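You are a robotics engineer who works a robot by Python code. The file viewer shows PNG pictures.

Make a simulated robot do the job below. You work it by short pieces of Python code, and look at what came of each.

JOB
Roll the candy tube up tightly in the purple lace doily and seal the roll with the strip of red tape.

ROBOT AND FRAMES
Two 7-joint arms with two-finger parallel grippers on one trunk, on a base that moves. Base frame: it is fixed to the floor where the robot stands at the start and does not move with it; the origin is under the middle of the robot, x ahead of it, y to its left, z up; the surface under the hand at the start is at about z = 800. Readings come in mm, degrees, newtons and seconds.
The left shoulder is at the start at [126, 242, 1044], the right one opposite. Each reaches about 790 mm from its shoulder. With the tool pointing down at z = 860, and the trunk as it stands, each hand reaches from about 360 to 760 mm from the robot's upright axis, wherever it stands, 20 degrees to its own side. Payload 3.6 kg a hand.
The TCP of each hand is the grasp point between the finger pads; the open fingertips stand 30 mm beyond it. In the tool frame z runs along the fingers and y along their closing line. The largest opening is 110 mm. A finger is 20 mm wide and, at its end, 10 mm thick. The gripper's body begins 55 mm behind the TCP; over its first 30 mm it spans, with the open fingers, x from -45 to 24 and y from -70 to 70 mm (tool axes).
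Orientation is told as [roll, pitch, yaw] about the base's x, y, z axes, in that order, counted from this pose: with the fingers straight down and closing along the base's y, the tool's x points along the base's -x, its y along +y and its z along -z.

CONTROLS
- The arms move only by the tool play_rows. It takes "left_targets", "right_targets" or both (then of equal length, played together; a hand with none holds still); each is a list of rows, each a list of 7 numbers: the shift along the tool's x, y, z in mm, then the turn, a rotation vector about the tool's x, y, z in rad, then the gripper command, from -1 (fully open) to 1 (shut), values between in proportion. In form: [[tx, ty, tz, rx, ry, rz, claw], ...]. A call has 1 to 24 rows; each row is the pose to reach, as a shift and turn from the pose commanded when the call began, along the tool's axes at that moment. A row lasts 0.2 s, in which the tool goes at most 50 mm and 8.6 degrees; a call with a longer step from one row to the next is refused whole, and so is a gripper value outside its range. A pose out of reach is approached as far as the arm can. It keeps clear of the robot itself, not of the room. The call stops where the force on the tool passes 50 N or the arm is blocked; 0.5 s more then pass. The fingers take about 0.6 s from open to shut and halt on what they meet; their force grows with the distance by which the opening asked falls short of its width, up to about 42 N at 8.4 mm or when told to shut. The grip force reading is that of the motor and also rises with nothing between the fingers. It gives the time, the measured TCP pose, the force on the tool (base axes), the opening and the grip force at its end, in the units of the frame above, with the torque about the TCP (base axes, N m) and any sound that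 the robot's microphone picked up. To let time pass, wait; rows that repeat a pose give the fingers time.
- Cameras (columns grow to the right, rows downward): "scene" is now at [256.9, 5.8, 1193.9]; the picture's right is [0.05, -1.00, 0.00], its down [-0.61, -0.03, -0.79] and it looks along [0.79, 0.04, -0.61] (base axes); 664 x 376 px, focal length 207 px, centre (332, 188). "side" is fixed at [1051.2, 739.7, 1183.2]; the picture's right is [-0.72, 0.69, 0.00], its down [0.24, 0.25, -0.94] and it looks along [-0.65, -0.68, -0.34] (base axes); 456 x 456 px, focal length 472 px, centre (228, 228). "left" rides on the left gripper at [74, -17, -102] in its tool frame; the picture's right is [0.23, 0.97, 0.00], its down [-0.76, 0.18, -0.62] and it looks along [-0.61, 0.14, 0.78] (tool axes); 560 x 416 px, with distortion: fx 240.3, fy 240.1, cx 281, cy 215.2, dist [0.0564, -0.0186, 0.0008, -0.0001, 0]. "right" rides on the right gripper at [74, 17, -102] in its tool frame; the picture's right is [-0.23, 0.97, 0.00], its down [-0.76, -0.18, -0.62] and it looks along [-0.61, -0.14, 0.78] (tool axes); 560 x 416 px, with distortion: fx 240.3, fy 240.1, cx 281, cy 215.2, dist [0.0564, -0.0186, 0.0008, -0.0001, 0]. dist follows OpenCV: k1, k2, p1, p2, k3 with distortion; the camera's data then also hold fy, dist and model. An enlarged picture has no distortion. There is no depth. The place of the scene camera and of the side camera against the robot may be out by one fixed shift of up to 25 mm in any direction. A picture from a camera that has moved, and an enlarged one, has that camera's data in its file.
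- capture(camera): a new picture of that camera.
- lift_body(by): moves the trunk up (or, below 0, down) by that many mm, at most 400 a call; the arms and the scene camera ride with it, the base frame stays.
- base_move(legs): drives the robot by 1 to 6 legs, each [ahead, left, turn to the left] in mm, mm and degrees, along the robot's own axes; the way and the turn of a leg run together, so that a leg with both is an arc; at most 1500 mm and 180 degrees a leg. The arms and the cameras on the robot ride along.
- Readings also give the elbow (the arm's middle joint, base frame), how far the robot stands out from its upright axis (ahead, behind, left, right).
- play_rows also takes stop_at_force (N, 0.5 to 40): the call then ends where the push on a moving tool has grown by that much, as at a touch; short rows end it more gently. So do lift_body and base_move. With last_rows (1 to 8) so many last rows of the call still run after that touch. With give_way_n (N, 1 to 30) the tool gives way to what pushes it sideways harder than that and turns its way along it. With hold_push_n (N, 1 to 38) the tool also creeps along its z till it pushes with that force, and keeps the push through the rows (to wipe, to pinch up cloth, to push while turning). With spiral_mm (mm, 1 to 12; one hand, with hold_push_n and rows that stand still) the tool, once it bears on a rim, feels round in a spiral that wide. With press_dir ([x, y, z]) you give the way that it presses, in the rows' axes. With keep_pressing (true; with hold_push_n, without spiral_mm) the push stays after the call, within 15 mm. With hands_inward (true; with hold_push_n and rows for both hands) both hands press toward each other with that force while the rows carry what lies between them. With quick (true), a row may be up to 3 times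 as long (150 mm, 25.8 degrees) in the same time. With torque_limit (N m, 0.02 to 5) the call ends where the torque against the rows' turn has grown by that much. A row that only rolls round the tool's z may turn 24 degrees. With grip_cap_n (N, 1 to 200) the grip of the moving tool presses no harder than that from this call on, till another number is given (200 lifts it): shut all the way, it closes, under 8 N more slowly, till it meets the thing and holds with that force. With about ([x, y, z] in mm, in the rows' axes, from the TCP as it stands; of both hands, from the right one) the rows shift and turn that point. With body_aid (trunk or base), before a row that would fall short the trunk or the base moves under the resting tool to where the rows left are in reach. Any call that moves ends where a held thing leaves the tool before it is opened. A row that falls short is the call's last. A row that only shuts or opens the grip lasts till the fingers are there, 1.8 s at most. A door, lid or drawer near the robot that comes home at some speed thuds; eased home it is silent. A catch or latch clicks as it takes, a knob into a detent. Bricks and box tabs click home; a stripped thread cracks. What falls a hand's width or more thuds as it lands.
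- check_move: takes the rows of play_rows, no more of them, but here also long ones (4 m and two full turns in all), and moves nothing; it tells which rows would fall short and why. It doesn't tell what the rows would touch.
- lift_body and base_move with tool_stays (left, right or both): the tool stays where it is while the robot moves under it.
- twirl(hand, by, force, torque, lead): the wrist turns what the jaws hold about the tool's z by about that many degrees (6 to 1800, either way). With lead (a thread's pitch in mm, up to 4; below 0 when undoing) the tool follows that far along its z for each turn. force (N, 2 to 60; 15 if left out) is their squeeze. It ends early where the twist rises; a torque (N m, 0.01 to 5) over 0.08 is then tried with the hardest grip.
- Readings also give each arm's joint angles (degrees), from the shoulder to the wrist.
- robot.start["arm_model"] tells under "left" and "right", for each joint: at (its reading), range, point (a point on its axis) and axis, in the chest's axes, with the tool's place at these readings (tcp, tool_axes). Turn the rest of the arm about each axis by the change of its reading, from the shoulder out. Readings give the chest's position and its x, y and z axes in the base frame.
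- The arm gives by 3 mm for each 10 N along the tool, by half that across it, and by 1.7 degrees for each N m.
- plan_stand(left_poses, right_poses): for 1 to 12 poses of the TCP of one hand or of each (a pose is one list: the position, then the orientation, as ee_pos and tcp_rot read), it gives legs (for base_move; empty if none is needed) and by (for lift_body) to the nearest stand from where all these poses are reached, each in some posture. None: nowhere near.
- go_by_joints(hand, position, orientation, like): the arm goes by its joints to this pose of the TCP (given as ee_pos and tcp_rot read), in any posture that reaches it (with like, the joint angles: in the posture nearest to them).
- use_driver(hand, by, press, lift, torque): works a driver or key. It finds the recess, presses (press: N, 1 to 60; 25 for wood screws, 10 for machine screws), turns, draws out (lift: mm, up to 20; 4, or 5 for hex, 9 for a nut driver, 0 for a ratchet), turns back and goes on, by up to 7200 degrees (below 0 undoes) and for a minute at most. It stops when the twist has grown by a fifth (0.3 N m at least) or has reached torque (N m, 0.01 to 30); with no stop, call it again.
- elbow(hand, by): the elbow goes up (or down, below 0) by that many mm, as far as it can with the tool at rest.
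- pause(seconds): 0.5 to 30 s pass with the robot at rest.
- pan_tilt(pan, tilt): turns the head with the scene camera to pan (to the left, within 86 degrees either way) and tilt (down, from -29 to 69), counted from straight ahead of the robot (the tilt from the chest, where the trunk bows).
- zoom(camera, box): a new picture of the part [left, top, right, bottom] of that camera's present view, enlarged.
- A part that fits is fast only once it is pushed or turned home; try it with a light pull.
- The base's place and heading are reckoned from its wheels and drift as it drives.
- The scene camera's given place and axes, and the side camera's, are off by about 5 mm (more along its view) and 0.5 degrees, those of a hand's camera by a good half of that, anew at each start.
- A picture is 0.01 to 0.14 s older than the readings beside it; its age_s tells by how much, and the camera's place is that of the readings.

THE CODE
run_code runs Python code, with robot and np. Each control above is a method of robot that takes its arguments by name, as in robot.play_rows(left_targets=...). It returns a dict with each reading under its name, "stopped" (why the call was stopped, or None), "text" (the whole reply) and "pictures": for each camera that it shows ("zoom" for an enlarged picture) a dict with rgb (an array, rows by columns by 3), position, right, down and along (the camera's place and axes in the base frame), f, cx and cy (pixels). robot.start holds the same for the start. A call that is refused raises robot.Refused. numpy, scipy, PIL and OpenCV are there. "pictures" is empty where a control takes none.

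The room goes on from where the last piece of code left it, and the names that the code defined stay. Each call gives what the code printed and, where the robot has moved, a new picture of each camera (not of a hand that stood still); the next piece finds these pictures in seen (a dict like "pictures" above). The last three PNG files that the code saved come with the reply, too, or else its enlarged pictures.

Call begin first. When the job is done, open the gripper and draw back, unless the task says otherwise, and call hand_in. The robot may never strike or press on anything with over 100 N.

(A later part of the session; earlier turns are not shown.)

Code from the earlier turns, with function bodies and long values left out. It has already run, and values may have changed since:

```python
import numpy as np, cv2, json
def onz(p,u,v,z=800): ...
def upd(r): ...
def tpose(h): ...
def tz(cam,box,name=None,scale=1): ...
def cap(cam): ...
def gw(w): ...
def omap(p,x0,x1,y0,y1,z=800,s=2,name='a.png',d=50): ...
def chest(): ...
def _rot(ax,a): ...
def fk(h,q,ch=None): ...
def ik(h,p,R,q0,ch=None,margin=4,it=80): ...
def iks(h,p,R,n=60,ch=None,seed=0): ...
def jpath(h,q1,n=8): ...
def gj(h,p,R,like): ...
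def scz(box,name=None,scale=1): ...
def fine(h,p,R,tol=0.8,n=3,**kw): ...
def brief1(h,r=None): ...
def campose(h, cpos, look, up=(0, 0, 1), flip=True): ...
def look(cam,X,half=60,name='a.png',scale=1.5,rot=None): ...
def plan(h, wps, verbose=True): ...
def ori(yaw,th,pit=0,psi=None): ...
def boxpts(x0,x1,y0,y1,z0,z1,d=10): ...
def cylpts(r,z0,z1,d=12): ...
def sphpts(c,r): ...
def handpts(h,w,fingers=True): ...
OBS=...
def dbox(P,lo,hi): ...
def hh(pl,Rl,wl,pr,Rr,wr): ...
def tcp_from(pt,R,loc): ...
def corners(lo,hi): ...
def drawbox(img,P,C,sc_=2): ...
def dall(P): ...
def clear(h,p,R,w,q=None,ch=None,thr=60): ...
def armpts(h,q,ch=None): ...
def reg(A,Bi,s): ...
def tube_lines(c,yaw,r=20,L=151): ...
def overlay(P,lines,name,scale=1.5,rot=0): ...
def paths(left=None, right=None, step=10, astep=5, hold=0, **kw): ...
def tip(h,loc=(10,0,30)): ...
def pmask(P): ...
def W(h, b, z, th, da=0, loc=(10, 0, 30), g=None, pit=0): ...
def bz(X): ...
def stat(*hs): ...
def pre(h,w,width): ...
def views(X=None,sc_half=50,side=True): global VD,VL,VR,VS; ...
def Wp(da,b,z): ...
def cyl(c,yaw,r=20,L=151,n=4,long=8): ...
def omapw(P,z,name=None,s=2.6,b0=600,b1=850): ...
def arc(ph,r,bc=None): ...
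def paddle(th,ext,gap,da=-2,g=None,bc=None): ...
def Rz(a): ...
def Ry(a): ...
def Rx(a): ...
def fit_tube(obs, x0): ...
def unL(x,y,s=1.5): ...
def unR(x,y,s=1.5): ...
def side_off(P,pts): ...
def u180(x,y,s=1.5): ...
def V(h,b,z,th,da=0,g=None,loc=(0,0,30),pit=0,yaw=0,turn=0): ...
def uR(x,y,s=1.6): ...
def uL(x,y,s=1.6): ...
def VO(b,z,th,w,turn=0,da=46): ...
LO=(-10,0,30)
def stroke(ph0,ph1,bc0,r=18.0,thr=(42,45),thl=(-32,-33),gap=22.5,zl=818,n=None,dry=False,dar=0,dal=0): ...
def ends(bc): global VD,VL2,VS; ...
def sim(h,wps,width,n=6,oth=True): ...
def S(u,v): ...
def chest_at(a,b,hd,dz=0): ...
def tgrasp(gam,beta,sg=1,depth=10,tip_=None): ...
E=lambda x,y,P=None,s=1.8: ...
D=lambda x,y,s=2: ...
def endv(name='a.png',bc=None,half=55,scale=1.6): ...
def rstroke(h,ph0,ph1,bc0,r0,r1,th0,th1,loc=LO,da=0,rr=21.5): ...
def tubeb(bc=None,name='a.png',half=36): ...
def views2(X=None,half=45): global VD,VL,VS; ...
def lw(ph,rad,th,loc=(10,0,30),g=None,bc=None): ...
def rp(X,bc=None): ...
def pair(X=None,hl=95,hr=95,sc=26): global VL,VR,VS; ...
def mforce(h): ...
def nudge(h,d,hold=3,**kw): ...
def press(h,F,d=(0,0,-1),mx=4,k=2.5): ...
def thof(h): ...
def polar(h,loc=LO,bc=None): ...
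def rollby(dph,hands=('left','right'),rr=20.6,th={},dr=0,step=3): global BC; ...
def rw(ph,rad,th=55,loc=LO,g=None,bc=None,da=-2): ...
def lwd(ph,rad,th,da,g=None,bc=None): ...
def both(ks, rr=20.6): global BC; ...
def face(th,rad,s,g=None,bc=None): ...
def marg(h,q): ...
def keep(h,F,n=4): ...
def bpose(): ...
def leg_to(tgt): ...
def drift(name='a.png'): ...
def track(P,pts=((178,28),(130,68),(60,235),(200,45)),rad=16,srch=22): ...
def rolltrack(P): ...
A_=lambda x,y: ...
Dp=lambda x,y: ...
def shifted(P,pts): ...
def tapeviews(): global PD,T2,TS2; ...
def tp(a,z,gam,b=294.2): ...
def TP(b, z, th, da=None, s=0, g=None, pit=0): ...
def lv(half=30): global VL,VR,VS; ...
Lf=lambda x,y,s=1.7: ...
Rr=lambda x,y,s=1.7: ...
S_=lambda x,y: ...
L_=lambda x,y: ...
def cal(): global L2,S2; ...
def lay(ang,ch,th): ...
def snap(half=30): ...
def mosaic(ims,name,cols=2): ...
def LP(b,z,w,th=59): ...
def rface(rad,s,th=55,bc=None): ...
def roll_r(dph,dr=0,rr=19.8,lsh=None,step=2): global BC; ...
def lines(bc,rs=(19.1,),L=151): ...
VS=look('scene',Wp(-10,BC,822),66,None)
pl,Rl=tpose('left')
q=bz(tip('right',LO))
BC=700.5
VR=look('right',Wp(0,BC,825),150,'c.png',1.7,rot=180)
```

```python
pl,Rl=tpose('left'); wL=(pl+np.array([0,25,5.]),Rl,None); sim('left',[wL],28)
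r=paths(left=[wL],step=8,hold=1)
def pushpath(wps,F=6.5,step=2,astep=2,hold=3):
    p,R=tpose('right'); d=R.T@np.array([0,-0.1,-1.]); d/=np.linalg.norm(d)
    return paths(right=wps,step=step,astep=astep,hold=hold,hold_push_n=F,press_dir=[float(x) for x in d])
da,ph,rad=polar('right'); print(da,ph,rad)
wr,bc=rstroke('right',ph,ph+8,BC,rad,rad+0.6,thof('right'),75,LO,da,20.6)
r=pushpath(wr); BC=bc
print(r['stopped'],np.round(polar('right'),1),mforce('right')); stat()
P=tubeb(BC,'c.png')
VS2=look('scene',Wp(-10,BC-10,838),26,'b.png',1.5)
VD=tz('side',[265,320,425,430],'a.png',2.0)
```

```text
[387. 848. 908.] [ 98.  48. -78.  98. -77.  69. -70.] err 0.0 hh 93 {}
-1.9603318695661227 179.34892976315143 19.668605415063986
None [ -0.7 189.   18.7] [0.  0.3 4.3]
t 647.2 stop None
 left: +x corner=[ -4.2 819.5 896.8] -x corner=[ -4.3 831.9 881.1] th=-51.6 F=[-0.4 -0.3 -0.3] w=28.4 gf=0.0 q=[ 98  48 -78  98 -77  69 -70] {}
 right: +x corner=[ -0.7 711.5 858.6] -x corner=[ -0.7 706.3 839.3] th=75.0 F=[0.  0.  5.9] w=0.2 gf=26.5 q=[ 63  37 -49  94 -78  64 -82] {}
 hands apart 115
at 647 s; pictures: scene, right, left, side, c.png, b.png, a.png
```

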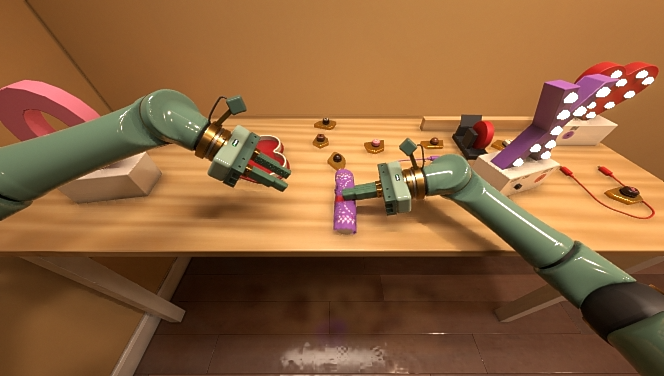

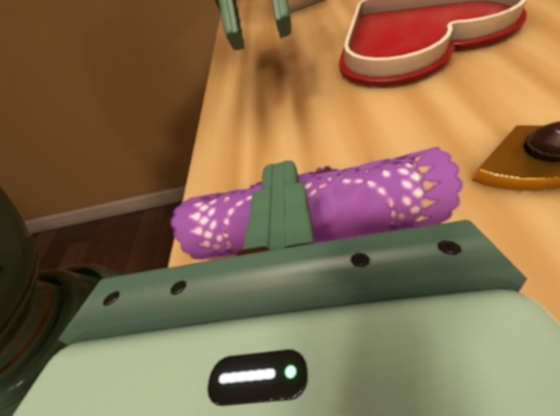

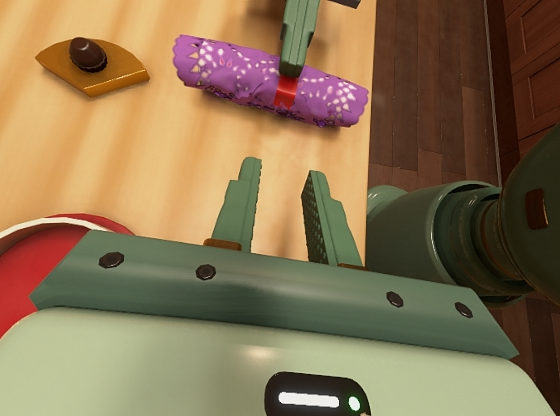

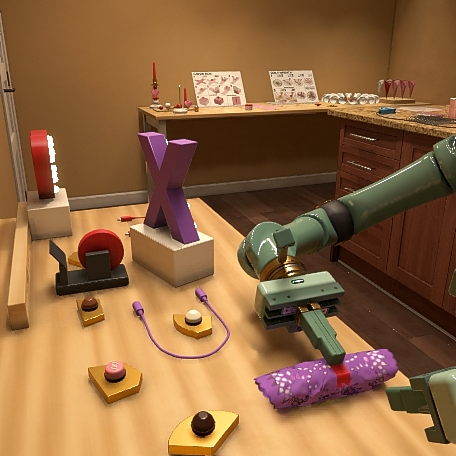

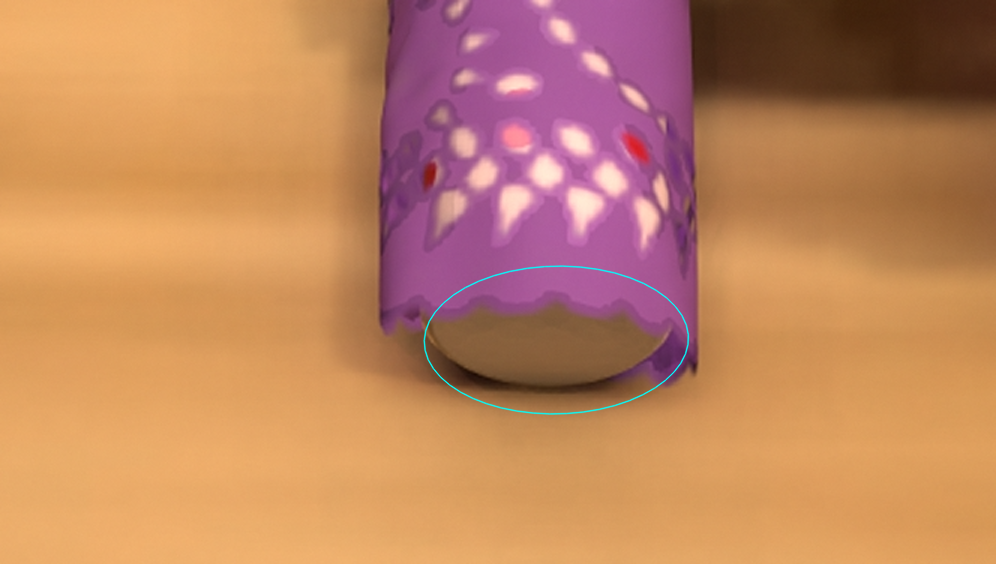

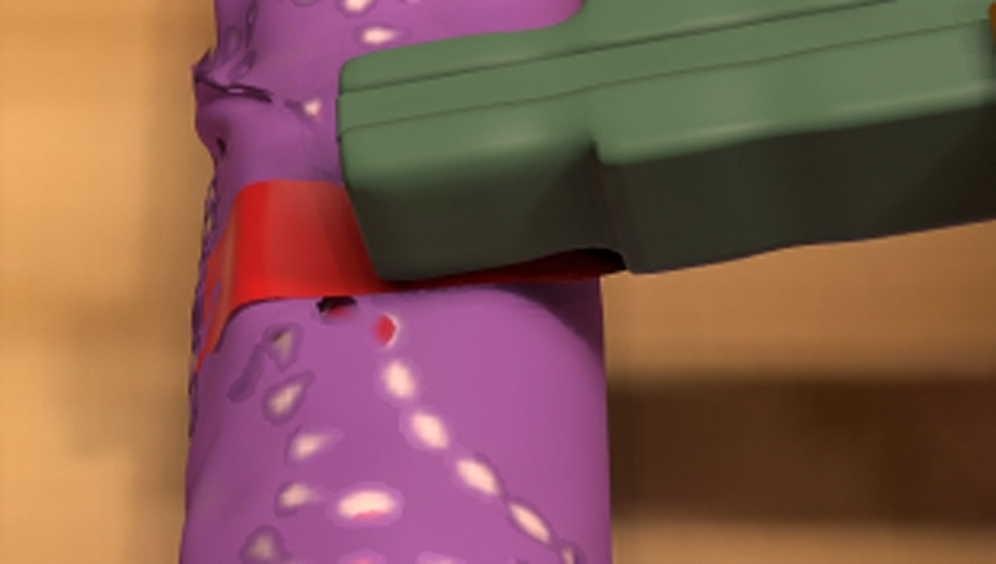

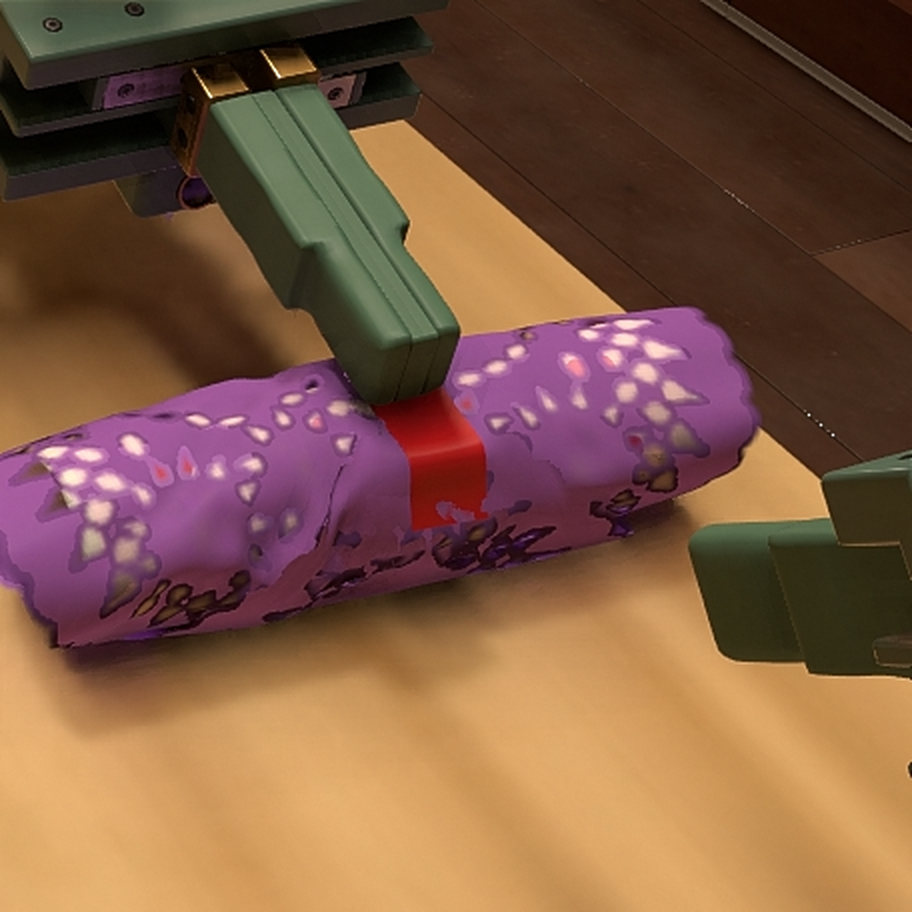

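```python
VL=look('left',Wp(115,BC+10,810),100,'a.png',1.7,rot=0)
VR=look('right',Wp(115,BC+10,810),100,'b.png',1.7,rot=0)
PL=cap('left'); PR=cap('right')
for uv in [(149,79),(145,62),(92,97)]: print(uv,bz(onz(PL,*uv,801)).round(1),bz(onz(PL,*uv,806)).round(1))
print(bz(onz(PR,475,182,801)).round(1))
print(bz(onz(PL,174,58,838)).round(1), bz(onz(PR,461,180,838)).round(1))
print({k:v for k,v in OBS.items() if 'choc' in k})
```

```text
(149, 79) [129.  716.4 801. ] [126.4 720.1 806. ]
(145, 62) [136.7 699.1 801. ] [134.  703.1 806. ]
(92, 97) [169.4 749.6 801. ] [166.  752.6 806. ]
[128.8 713.8 801. ]
[ 96.7 717.9 838. ] [ 96.7 689.1 838. ]
{'choc1': ([520, 690, 800], [615, 750, 835]), 'choc2': ([485, 470, 800], [550, 540, 835])}
at 647 s; pictures: a.png, b.png
```

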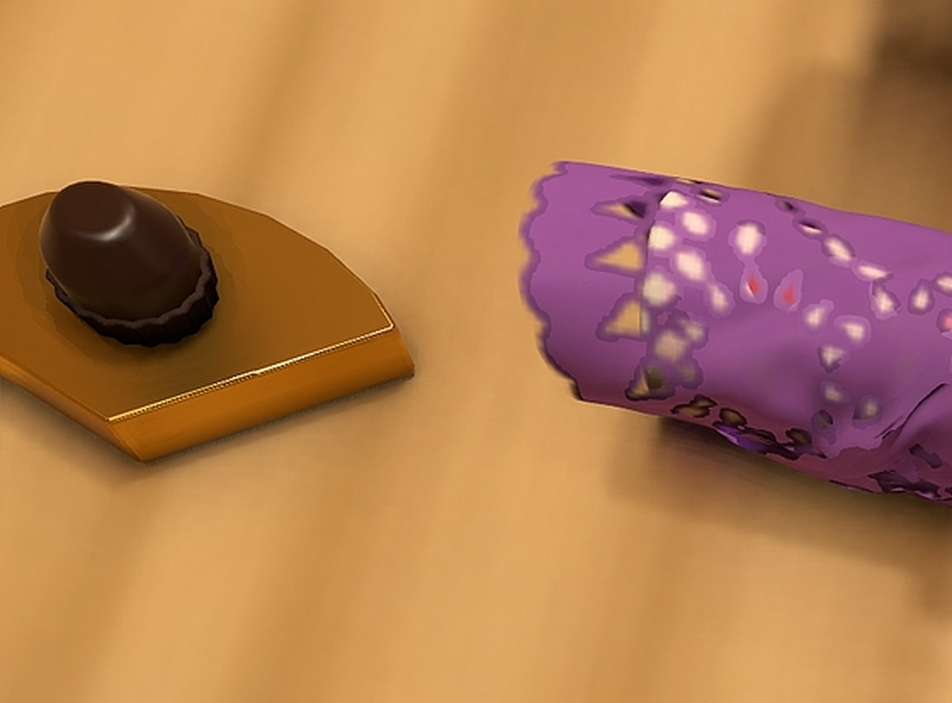

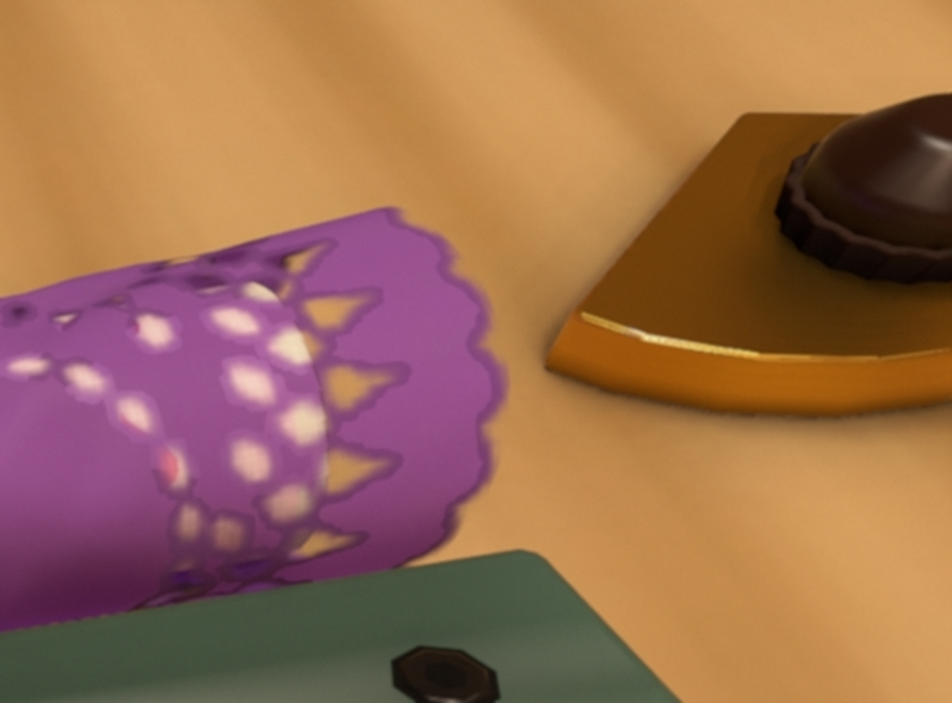

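```python
BC=703.7
def plate(dl,F=7):
    global BC
    p,R=tpose('right'); th=np.radians(thof('right'))
    d=np.array([0.015*dl*2,dl*(1+np.sin(th)),-dl*np.cos(th)])
    r=pushpath([(p+d,R,None)],F=F,step=2,hold=3); BC+=dl
    print('BC',round(BC,1),r['stopped'],bz(tip('right',LO)).round(1),mforce('right'),'th',round(thof('right'),1))
ims=[]
for k in range(2):
    plate(9)
    ims.append(np.asarray(look('scene',Wp(-10,BC-5,835),28,None)['rgb']).astype(np.uint8))
mosaic(ims,'b.png',1)
P=tubeb(BC,'c.png')
VL=look('left',Wp(0,BC,825),115,'a.png',1.8,rot=0)
stat('right')
```

```text
BC 712.7 None [ -2.1 724.3 837.6] [0.5 0.2 6.8] th 75.0
BC 721.7 None [ -1.4 742.4 835.6] [1.4 0.6 6.6] th 75.0
t 652.5 stop None
 right: +x corner=[ -1.4 747.6 854.9] -x corner=[ -1.4 742.4 835.6] th=75.0 F=[0.7 1.5 8.5] w=0.2 gf=26.7 q=[ 64  33 -51  93 -81  61 -78] {'tab': 24}
 hands apart 83
at 653 s; pictures: scene, right, side, b.png, c.png, a.png
```

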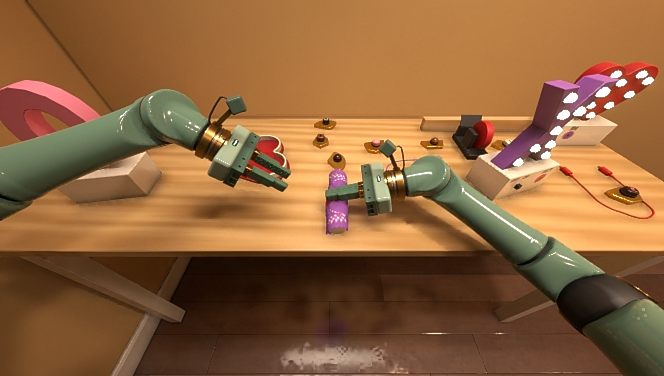

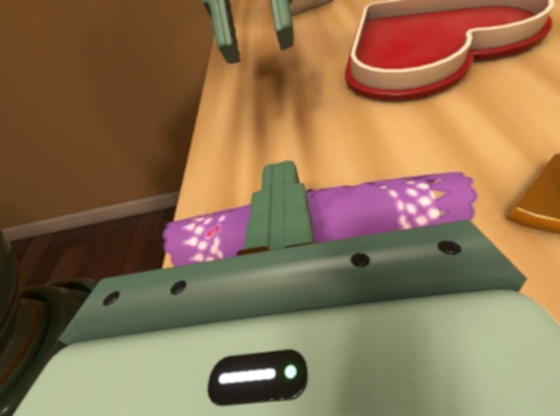

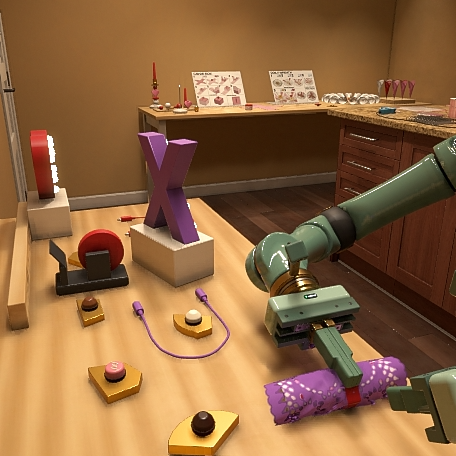

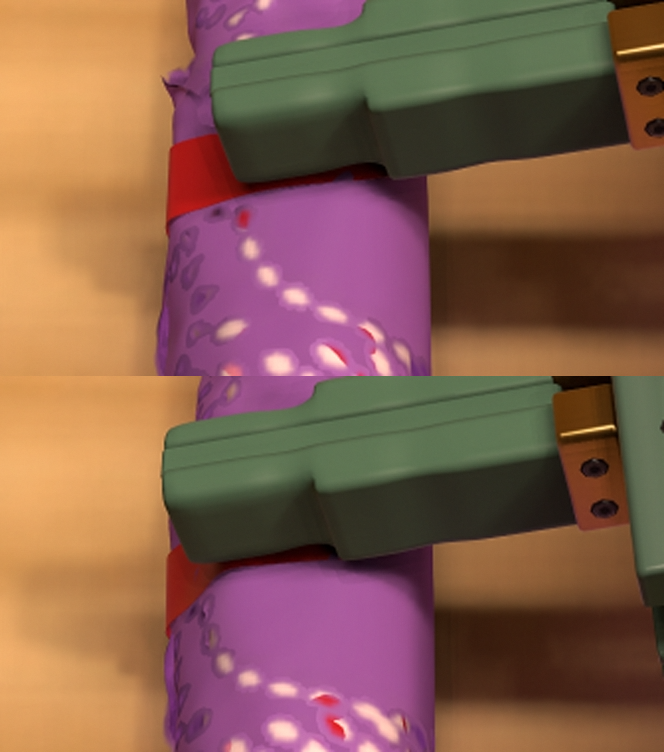

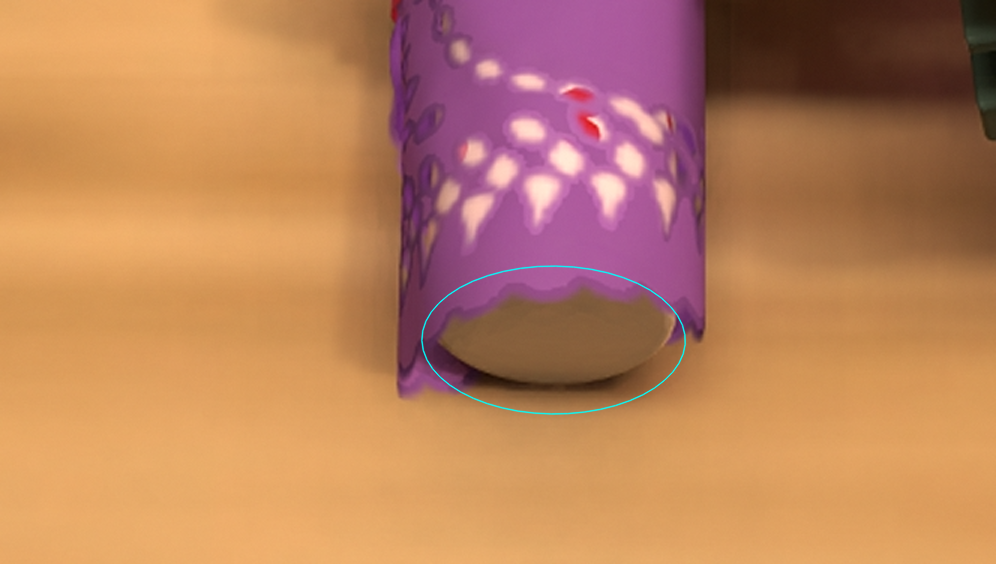

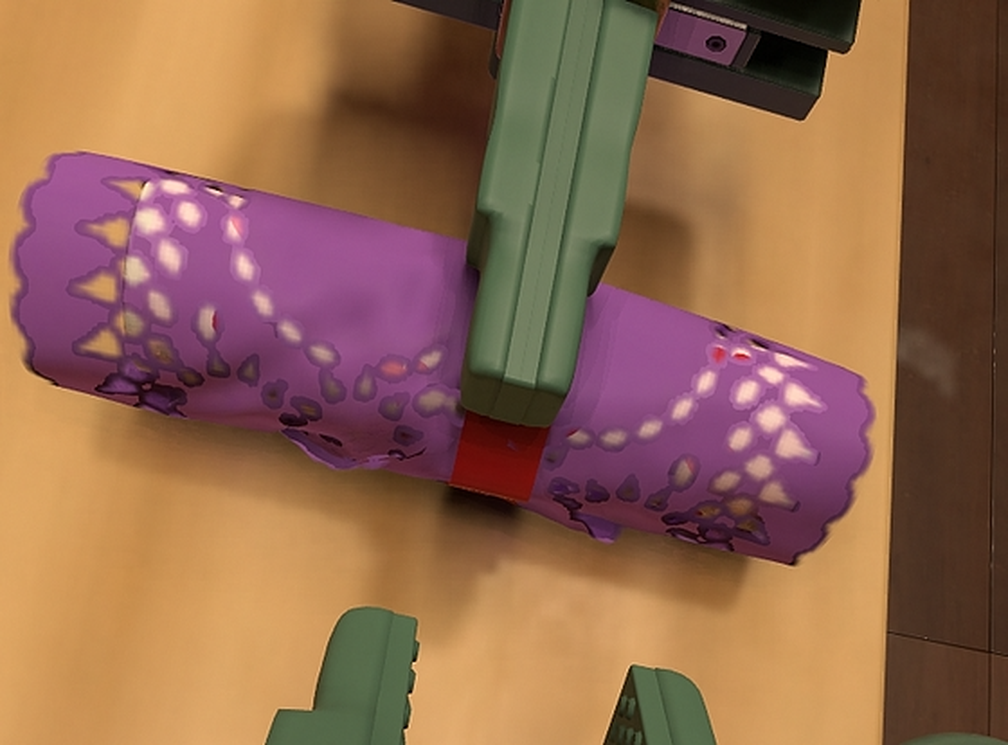

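```python
ims=[]
for k in range(2):
    plate(9,F=7.5)
    ims.append(np.asarray(look('scene',Wp(-10,BC-5,835),28,None)['rgb']).astype(np.uint8))
mosaic(ims,'b.png',1)
P=tubeb(BC,'c.png')
VL=look('left',Wp(0,BC,825),125,'a.png',1.8,rot=0)
stat('right')
```

```text
BC 730.7 None [ -0.1 759.6 833.7] [0.5 0.3 7.5] th 74.8
BC 739.7 None [  0.1 777.3 830.6] [1.  0.  7.3] th 74.6
t 657.7 stop None
 right: +x corner=[  0.1 782.6 849.9] -x corner=[  0.1 777.3 830.6] th=74.6 F=[-0.   0.1  7.2] w=0.2 gf=26.7 q=[ 66  28 -54  91 -84  58 -75] {'tab': 20}
 hands apart 58
at 658 s; pictures: scene, right, side, b.png, c.png, a.png
```

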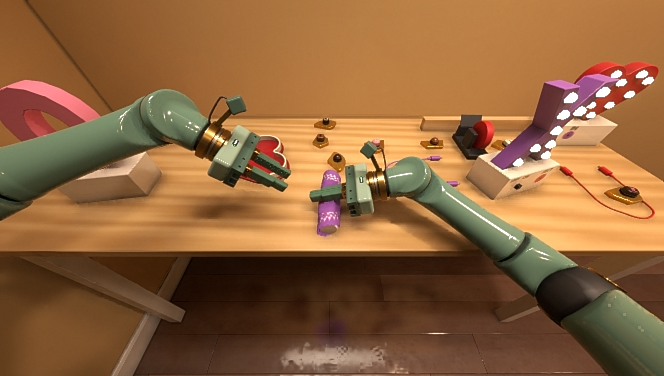

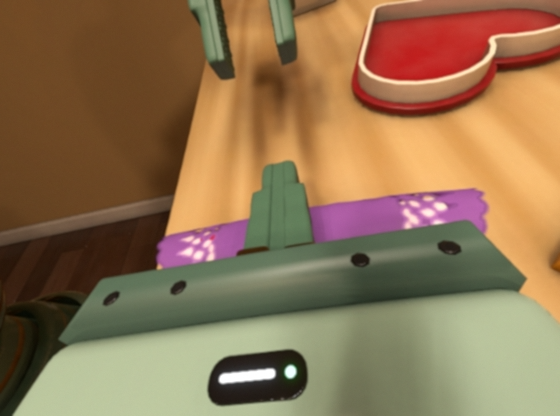

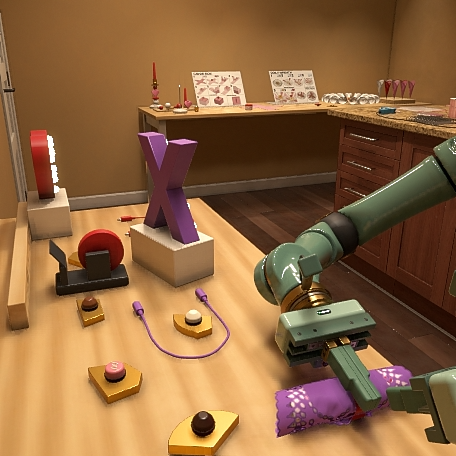

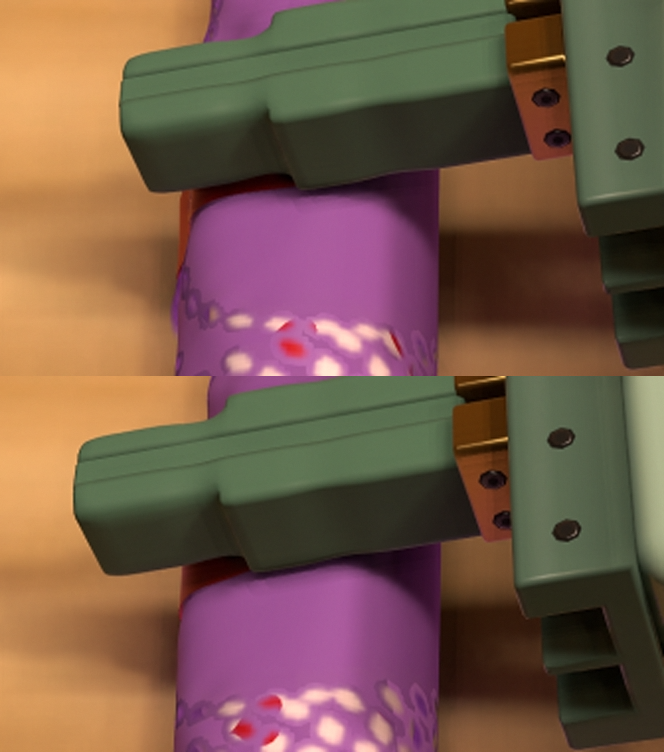

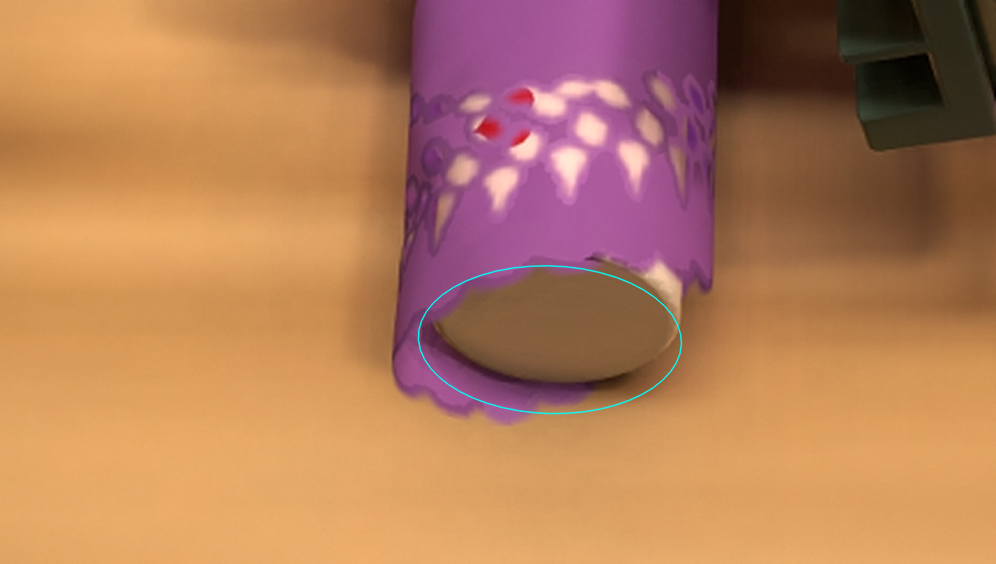

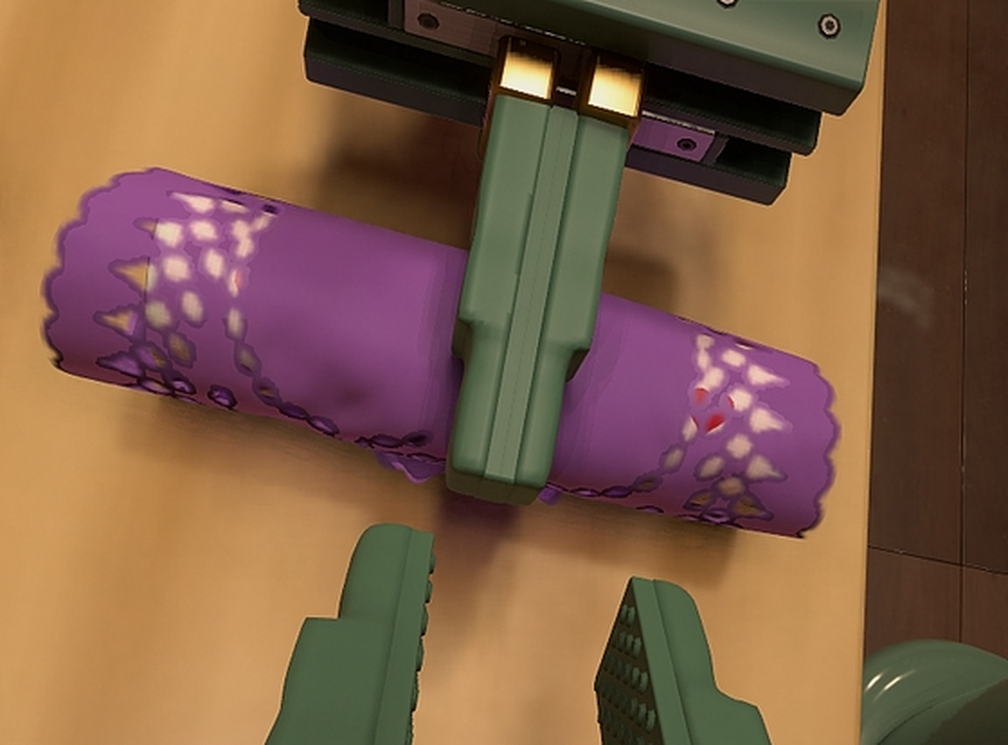

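```python
ims=[]
for k in range(3):
    plate(-11,F=10)
    ims.append(np.asarray(look('scene',Wp(-10,BC-5,835),28,None)['rgb']).astype(np.uint8))
mosaic(ims,'b.png',2)
P=tubeb(BC,'c.png')
VL=look('left',Wp(0,BC,825),115,'a.png',1.8,rot=0)
stat('right')
```

```text
BC 728.7 None [ -1.7 755.6 834.2] [-0.2  1.6 10.2] th 74.9
BC 717.7 None [ -1.5 734.6 836.1] [-0.6  0.7 10.2] th 75.1
BC 706.7 None [ -2.7 713.  838.7] [-0.8  1.1  9.5] th 75.4
t 666.7 stop None
 right: +x corner=[ -2.7 718.  858. ] -x corner=[ -2.7 713.  838.7] th=75.4 F=[-0.3  0.4  9.6] w=0.2 gf=26.3 q=[ 63  37 -49  94 -78  63 -82] {}
 hands apart 109
at 667 s; pictures: scene, right, side, b.png, c.png, a.png
```

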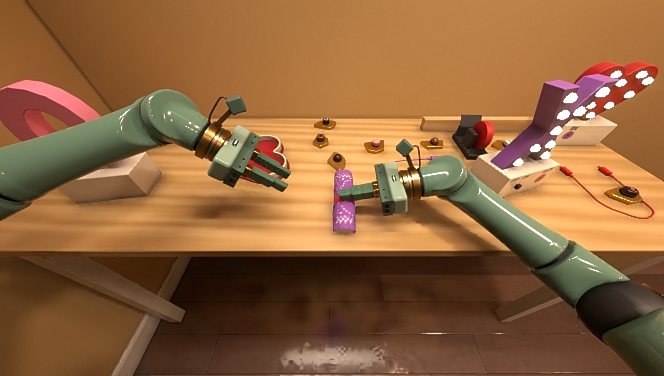

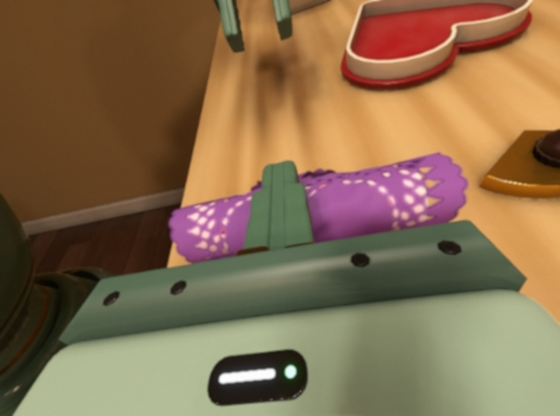

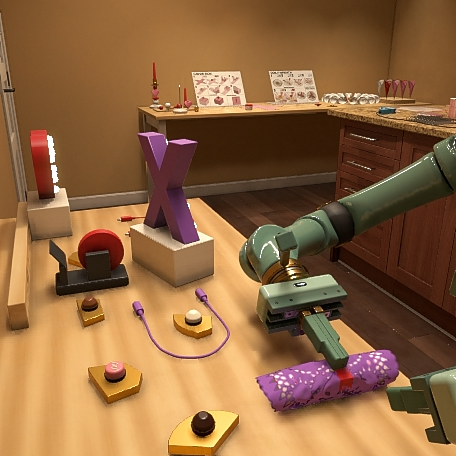

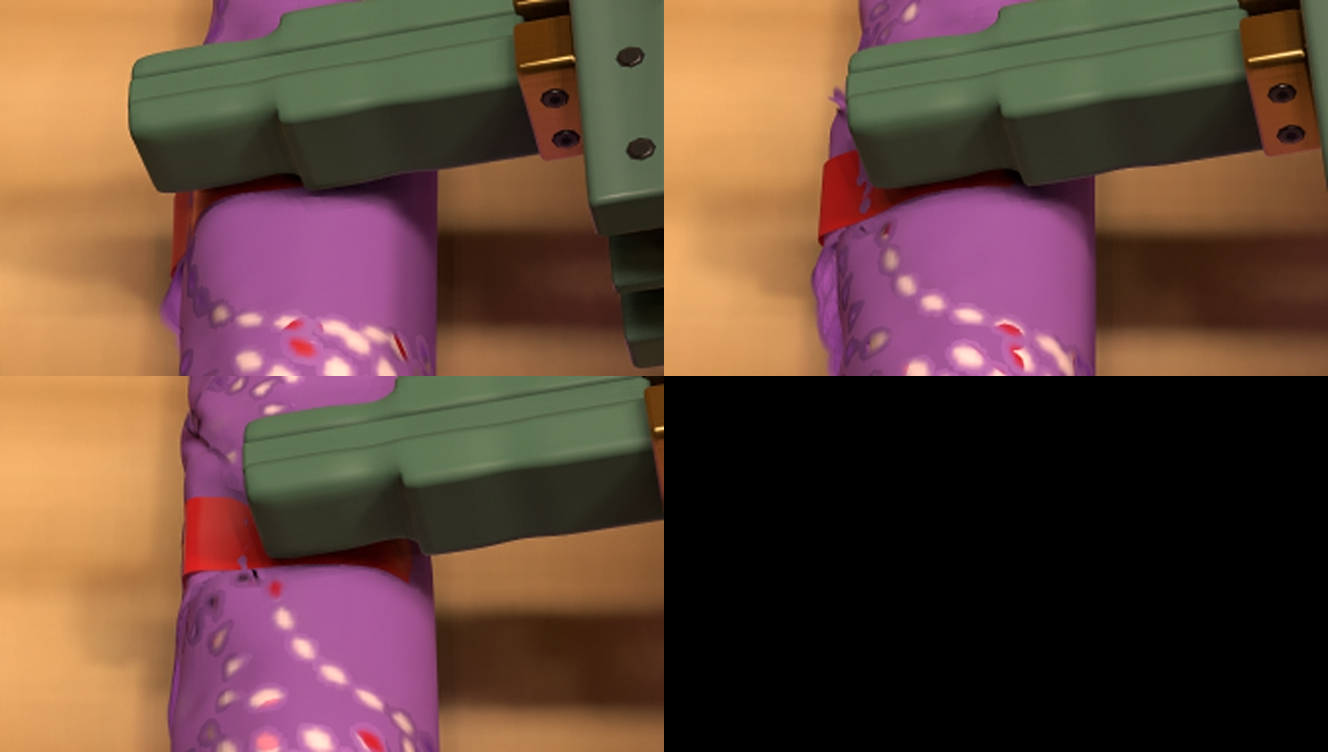

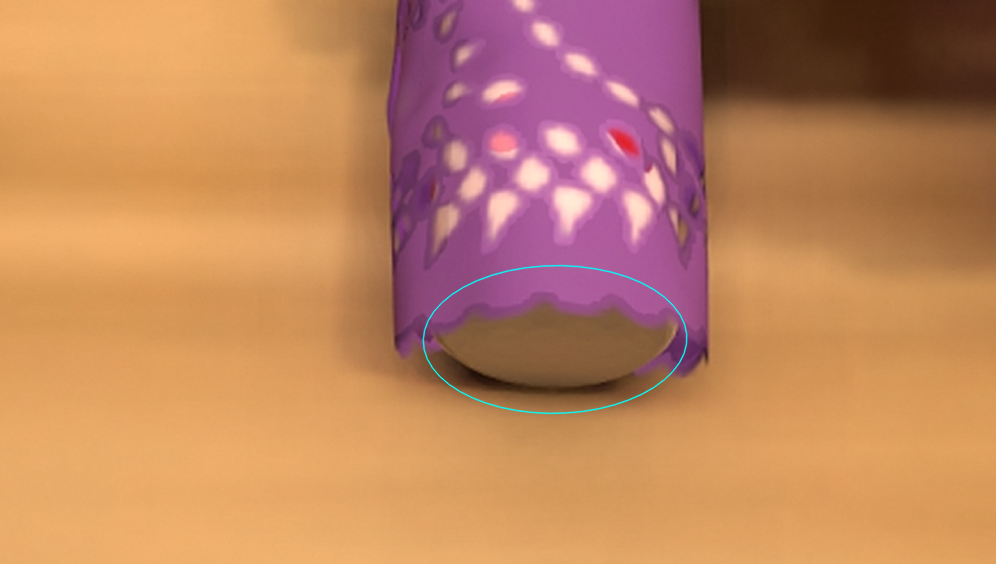

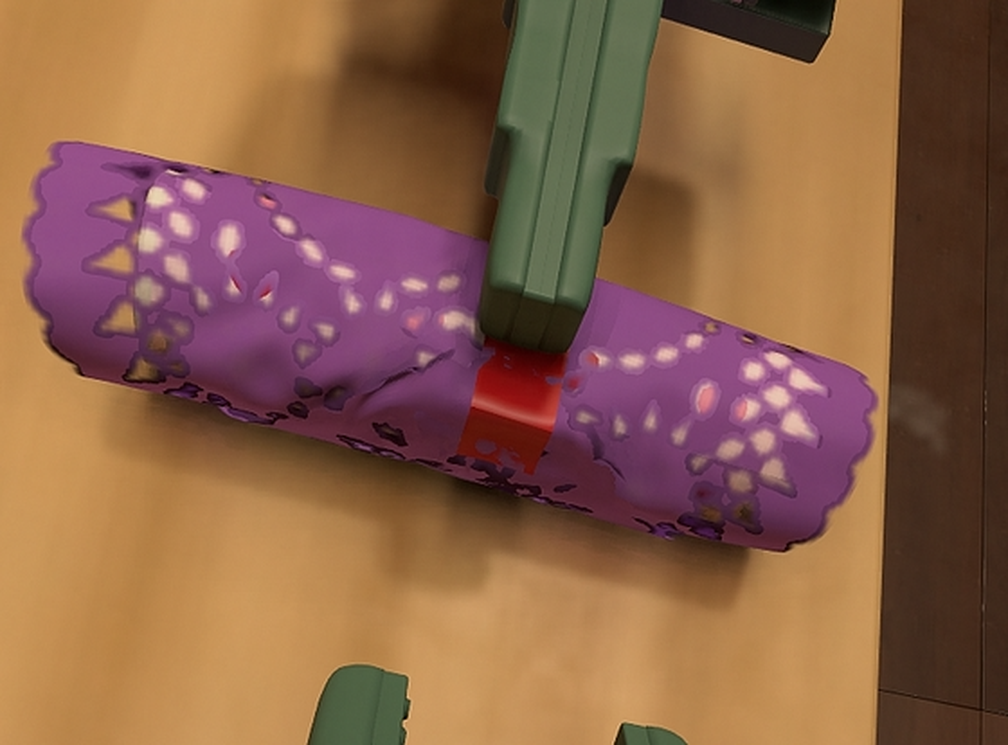

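```python
ims=[]
for dz in (2.5,2.5,4):
    nudge('right',[0,0,dz],hold=3); print(bz(tip('right',LO)).round(1),mforce('right'))
    ims.append(np.asarray(look('scene',Wp(-10,BC-5,835),28,None)['rgb']).astype(np.uint8))
r=paths(right=[W('right',690,862,68,-2,LO),W('right',650,885,55,-2,LO)],step=5,astep=3,hold=3)
ims.append(np.asarray(look('scene',Wp(-10,BC-5,835),28,None)['rgb']).astype(np.uint8))
mosaic(ims,'b.png',2)
VL=look('left',Wp(0,BC,825),115,'a.png',1.8,rot=0)
VD=tz('side',[250,320,410,430],'c.png',2.0)
stat('right')
```

```text
[ -2.9 713.2 838.7] [1.  0.5 5.6]
[ -1.2 711.8 838.2] [-0.   0.1  0.1]
[ -1.1 713.6 843.4] [ 0.  -0.2  0.1]
t 674.1 stop None
 right: +x corner=[ -2.  661.1 902.8] -x corner=[ -2.  649.6 886.4] th=55.0 F=[-0.5  0.4  0. ] w=0.2 gf=26.4 q=[ 81  46 -56 100 -90  77 -67] {}
 hands apart 159
at 674 s; pictures: scene, right, side, b.png, a.png, c.png
```

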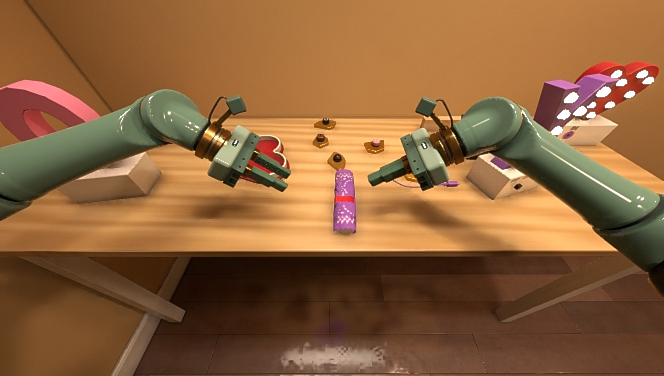

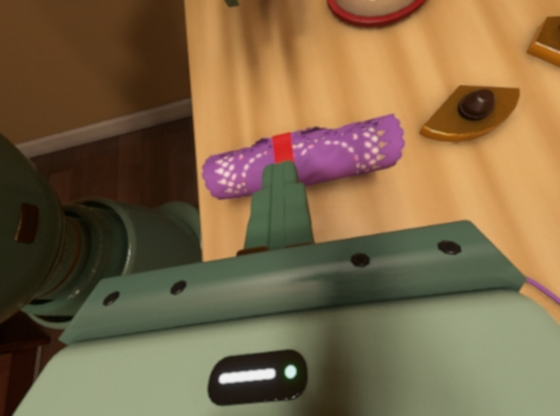

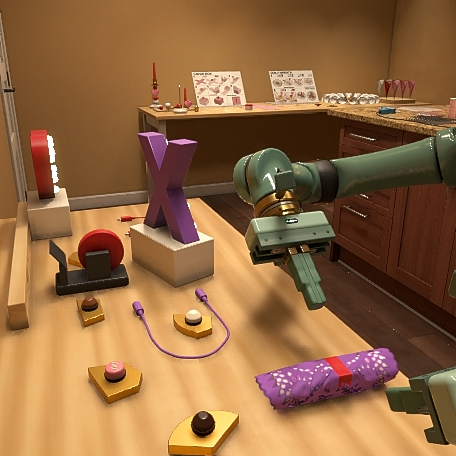

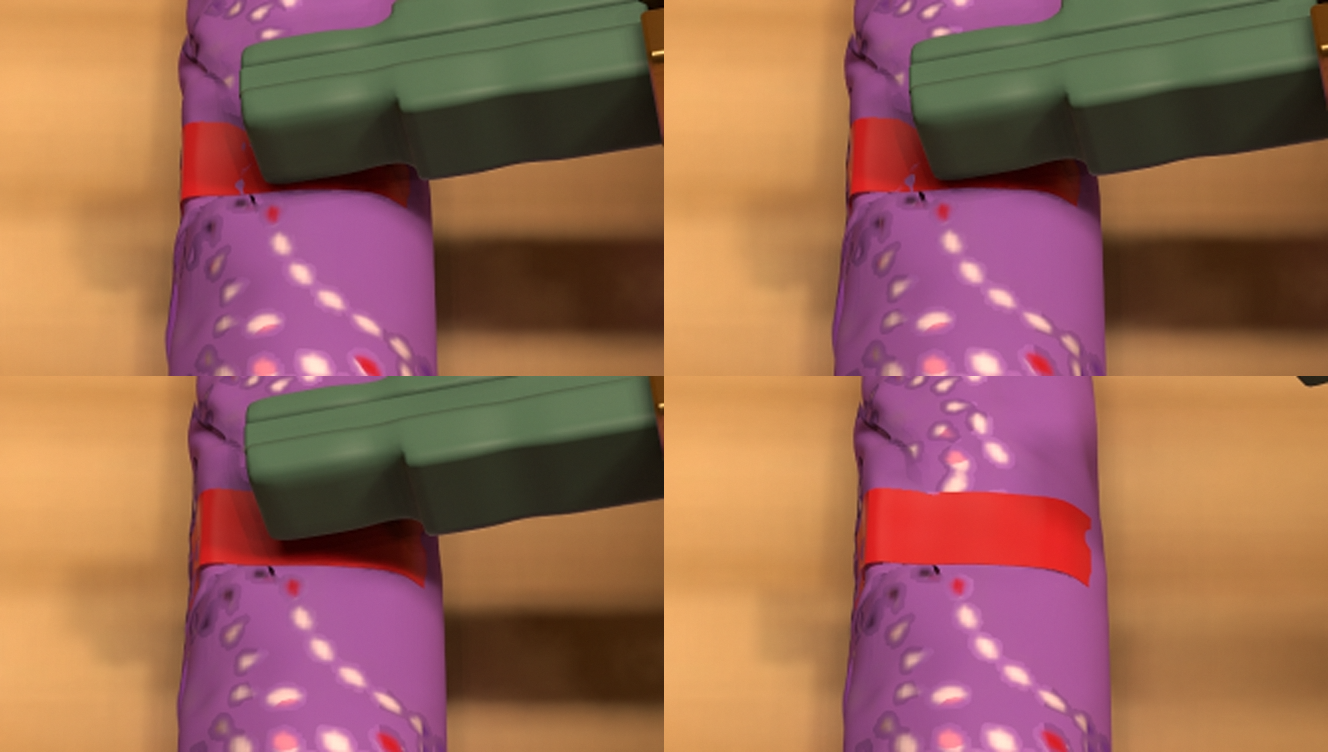

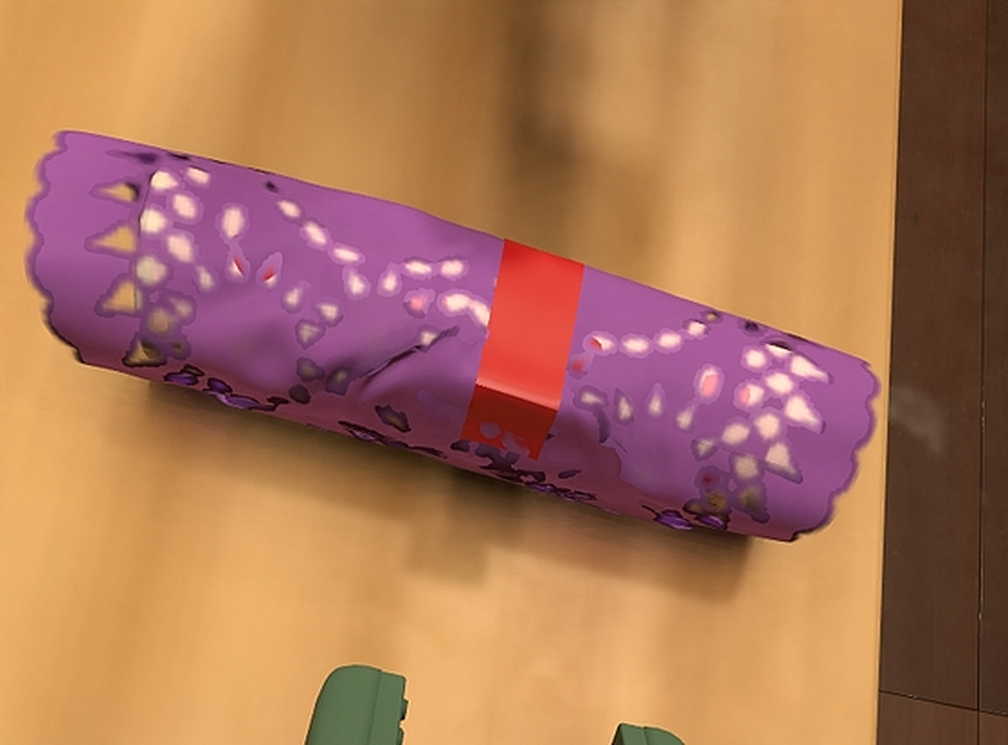

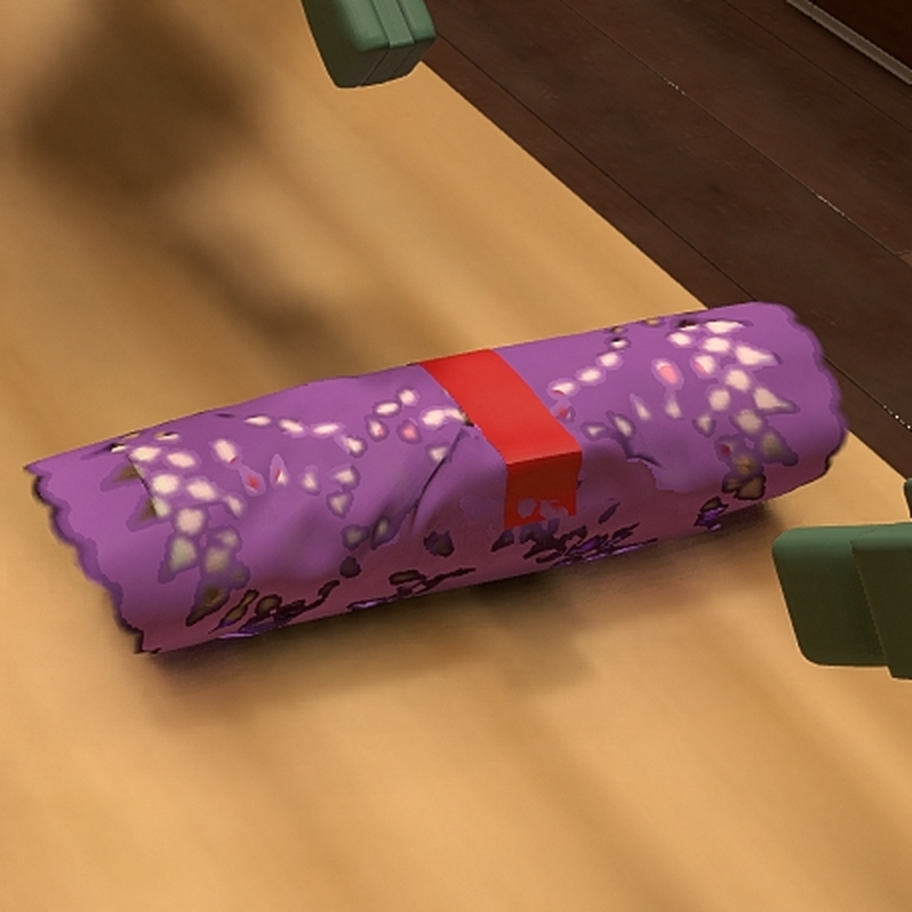

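```python
im0=np.asarray(look('scene',Wp(-10,BC,825),66,None)['rgb']).astype(np.uint8)
r=upd(robot.pause(seconds=10))
VS=look('scene',Wp(-10,BC,825),66,None); im1=np.asarray(VS['rgb']).astype(np.uint8)
def pm(im):
    im=im.astype(int); return (im[...,2]>im[...,1]+12)
def rm(im):
    im=im.astype(int); return (im[...,0]>150)&(im[...,1]<80)&(im[...,2]<70)
for f in (pm,rm):
    for im in (im0,im1):
        m=f(im); m[:,:230]=0; m[:,430:]=0; ys,xs=np.nonzero(m); print(m.sum(),xs.mean().round(2),ys.mean().round(2))
BC=705.0
overlay(VS,cyl(Wp(4,BC,820.8),-1.5,19.1,151,7),'a.png')
VS2=look('scene',Wp(-10,BC,835),20,'b.png',1.5)
VL=look('left',Wp(0,BC,830),60,'c.png',1.8,rot=0)
```

```text
26198 336.36 175.28
26192 336.39 175.24
2809 335.43 159.32
2819 335.38 159.15
at 684 s; pictures: scene, side, a.png, b.png, c.png
```

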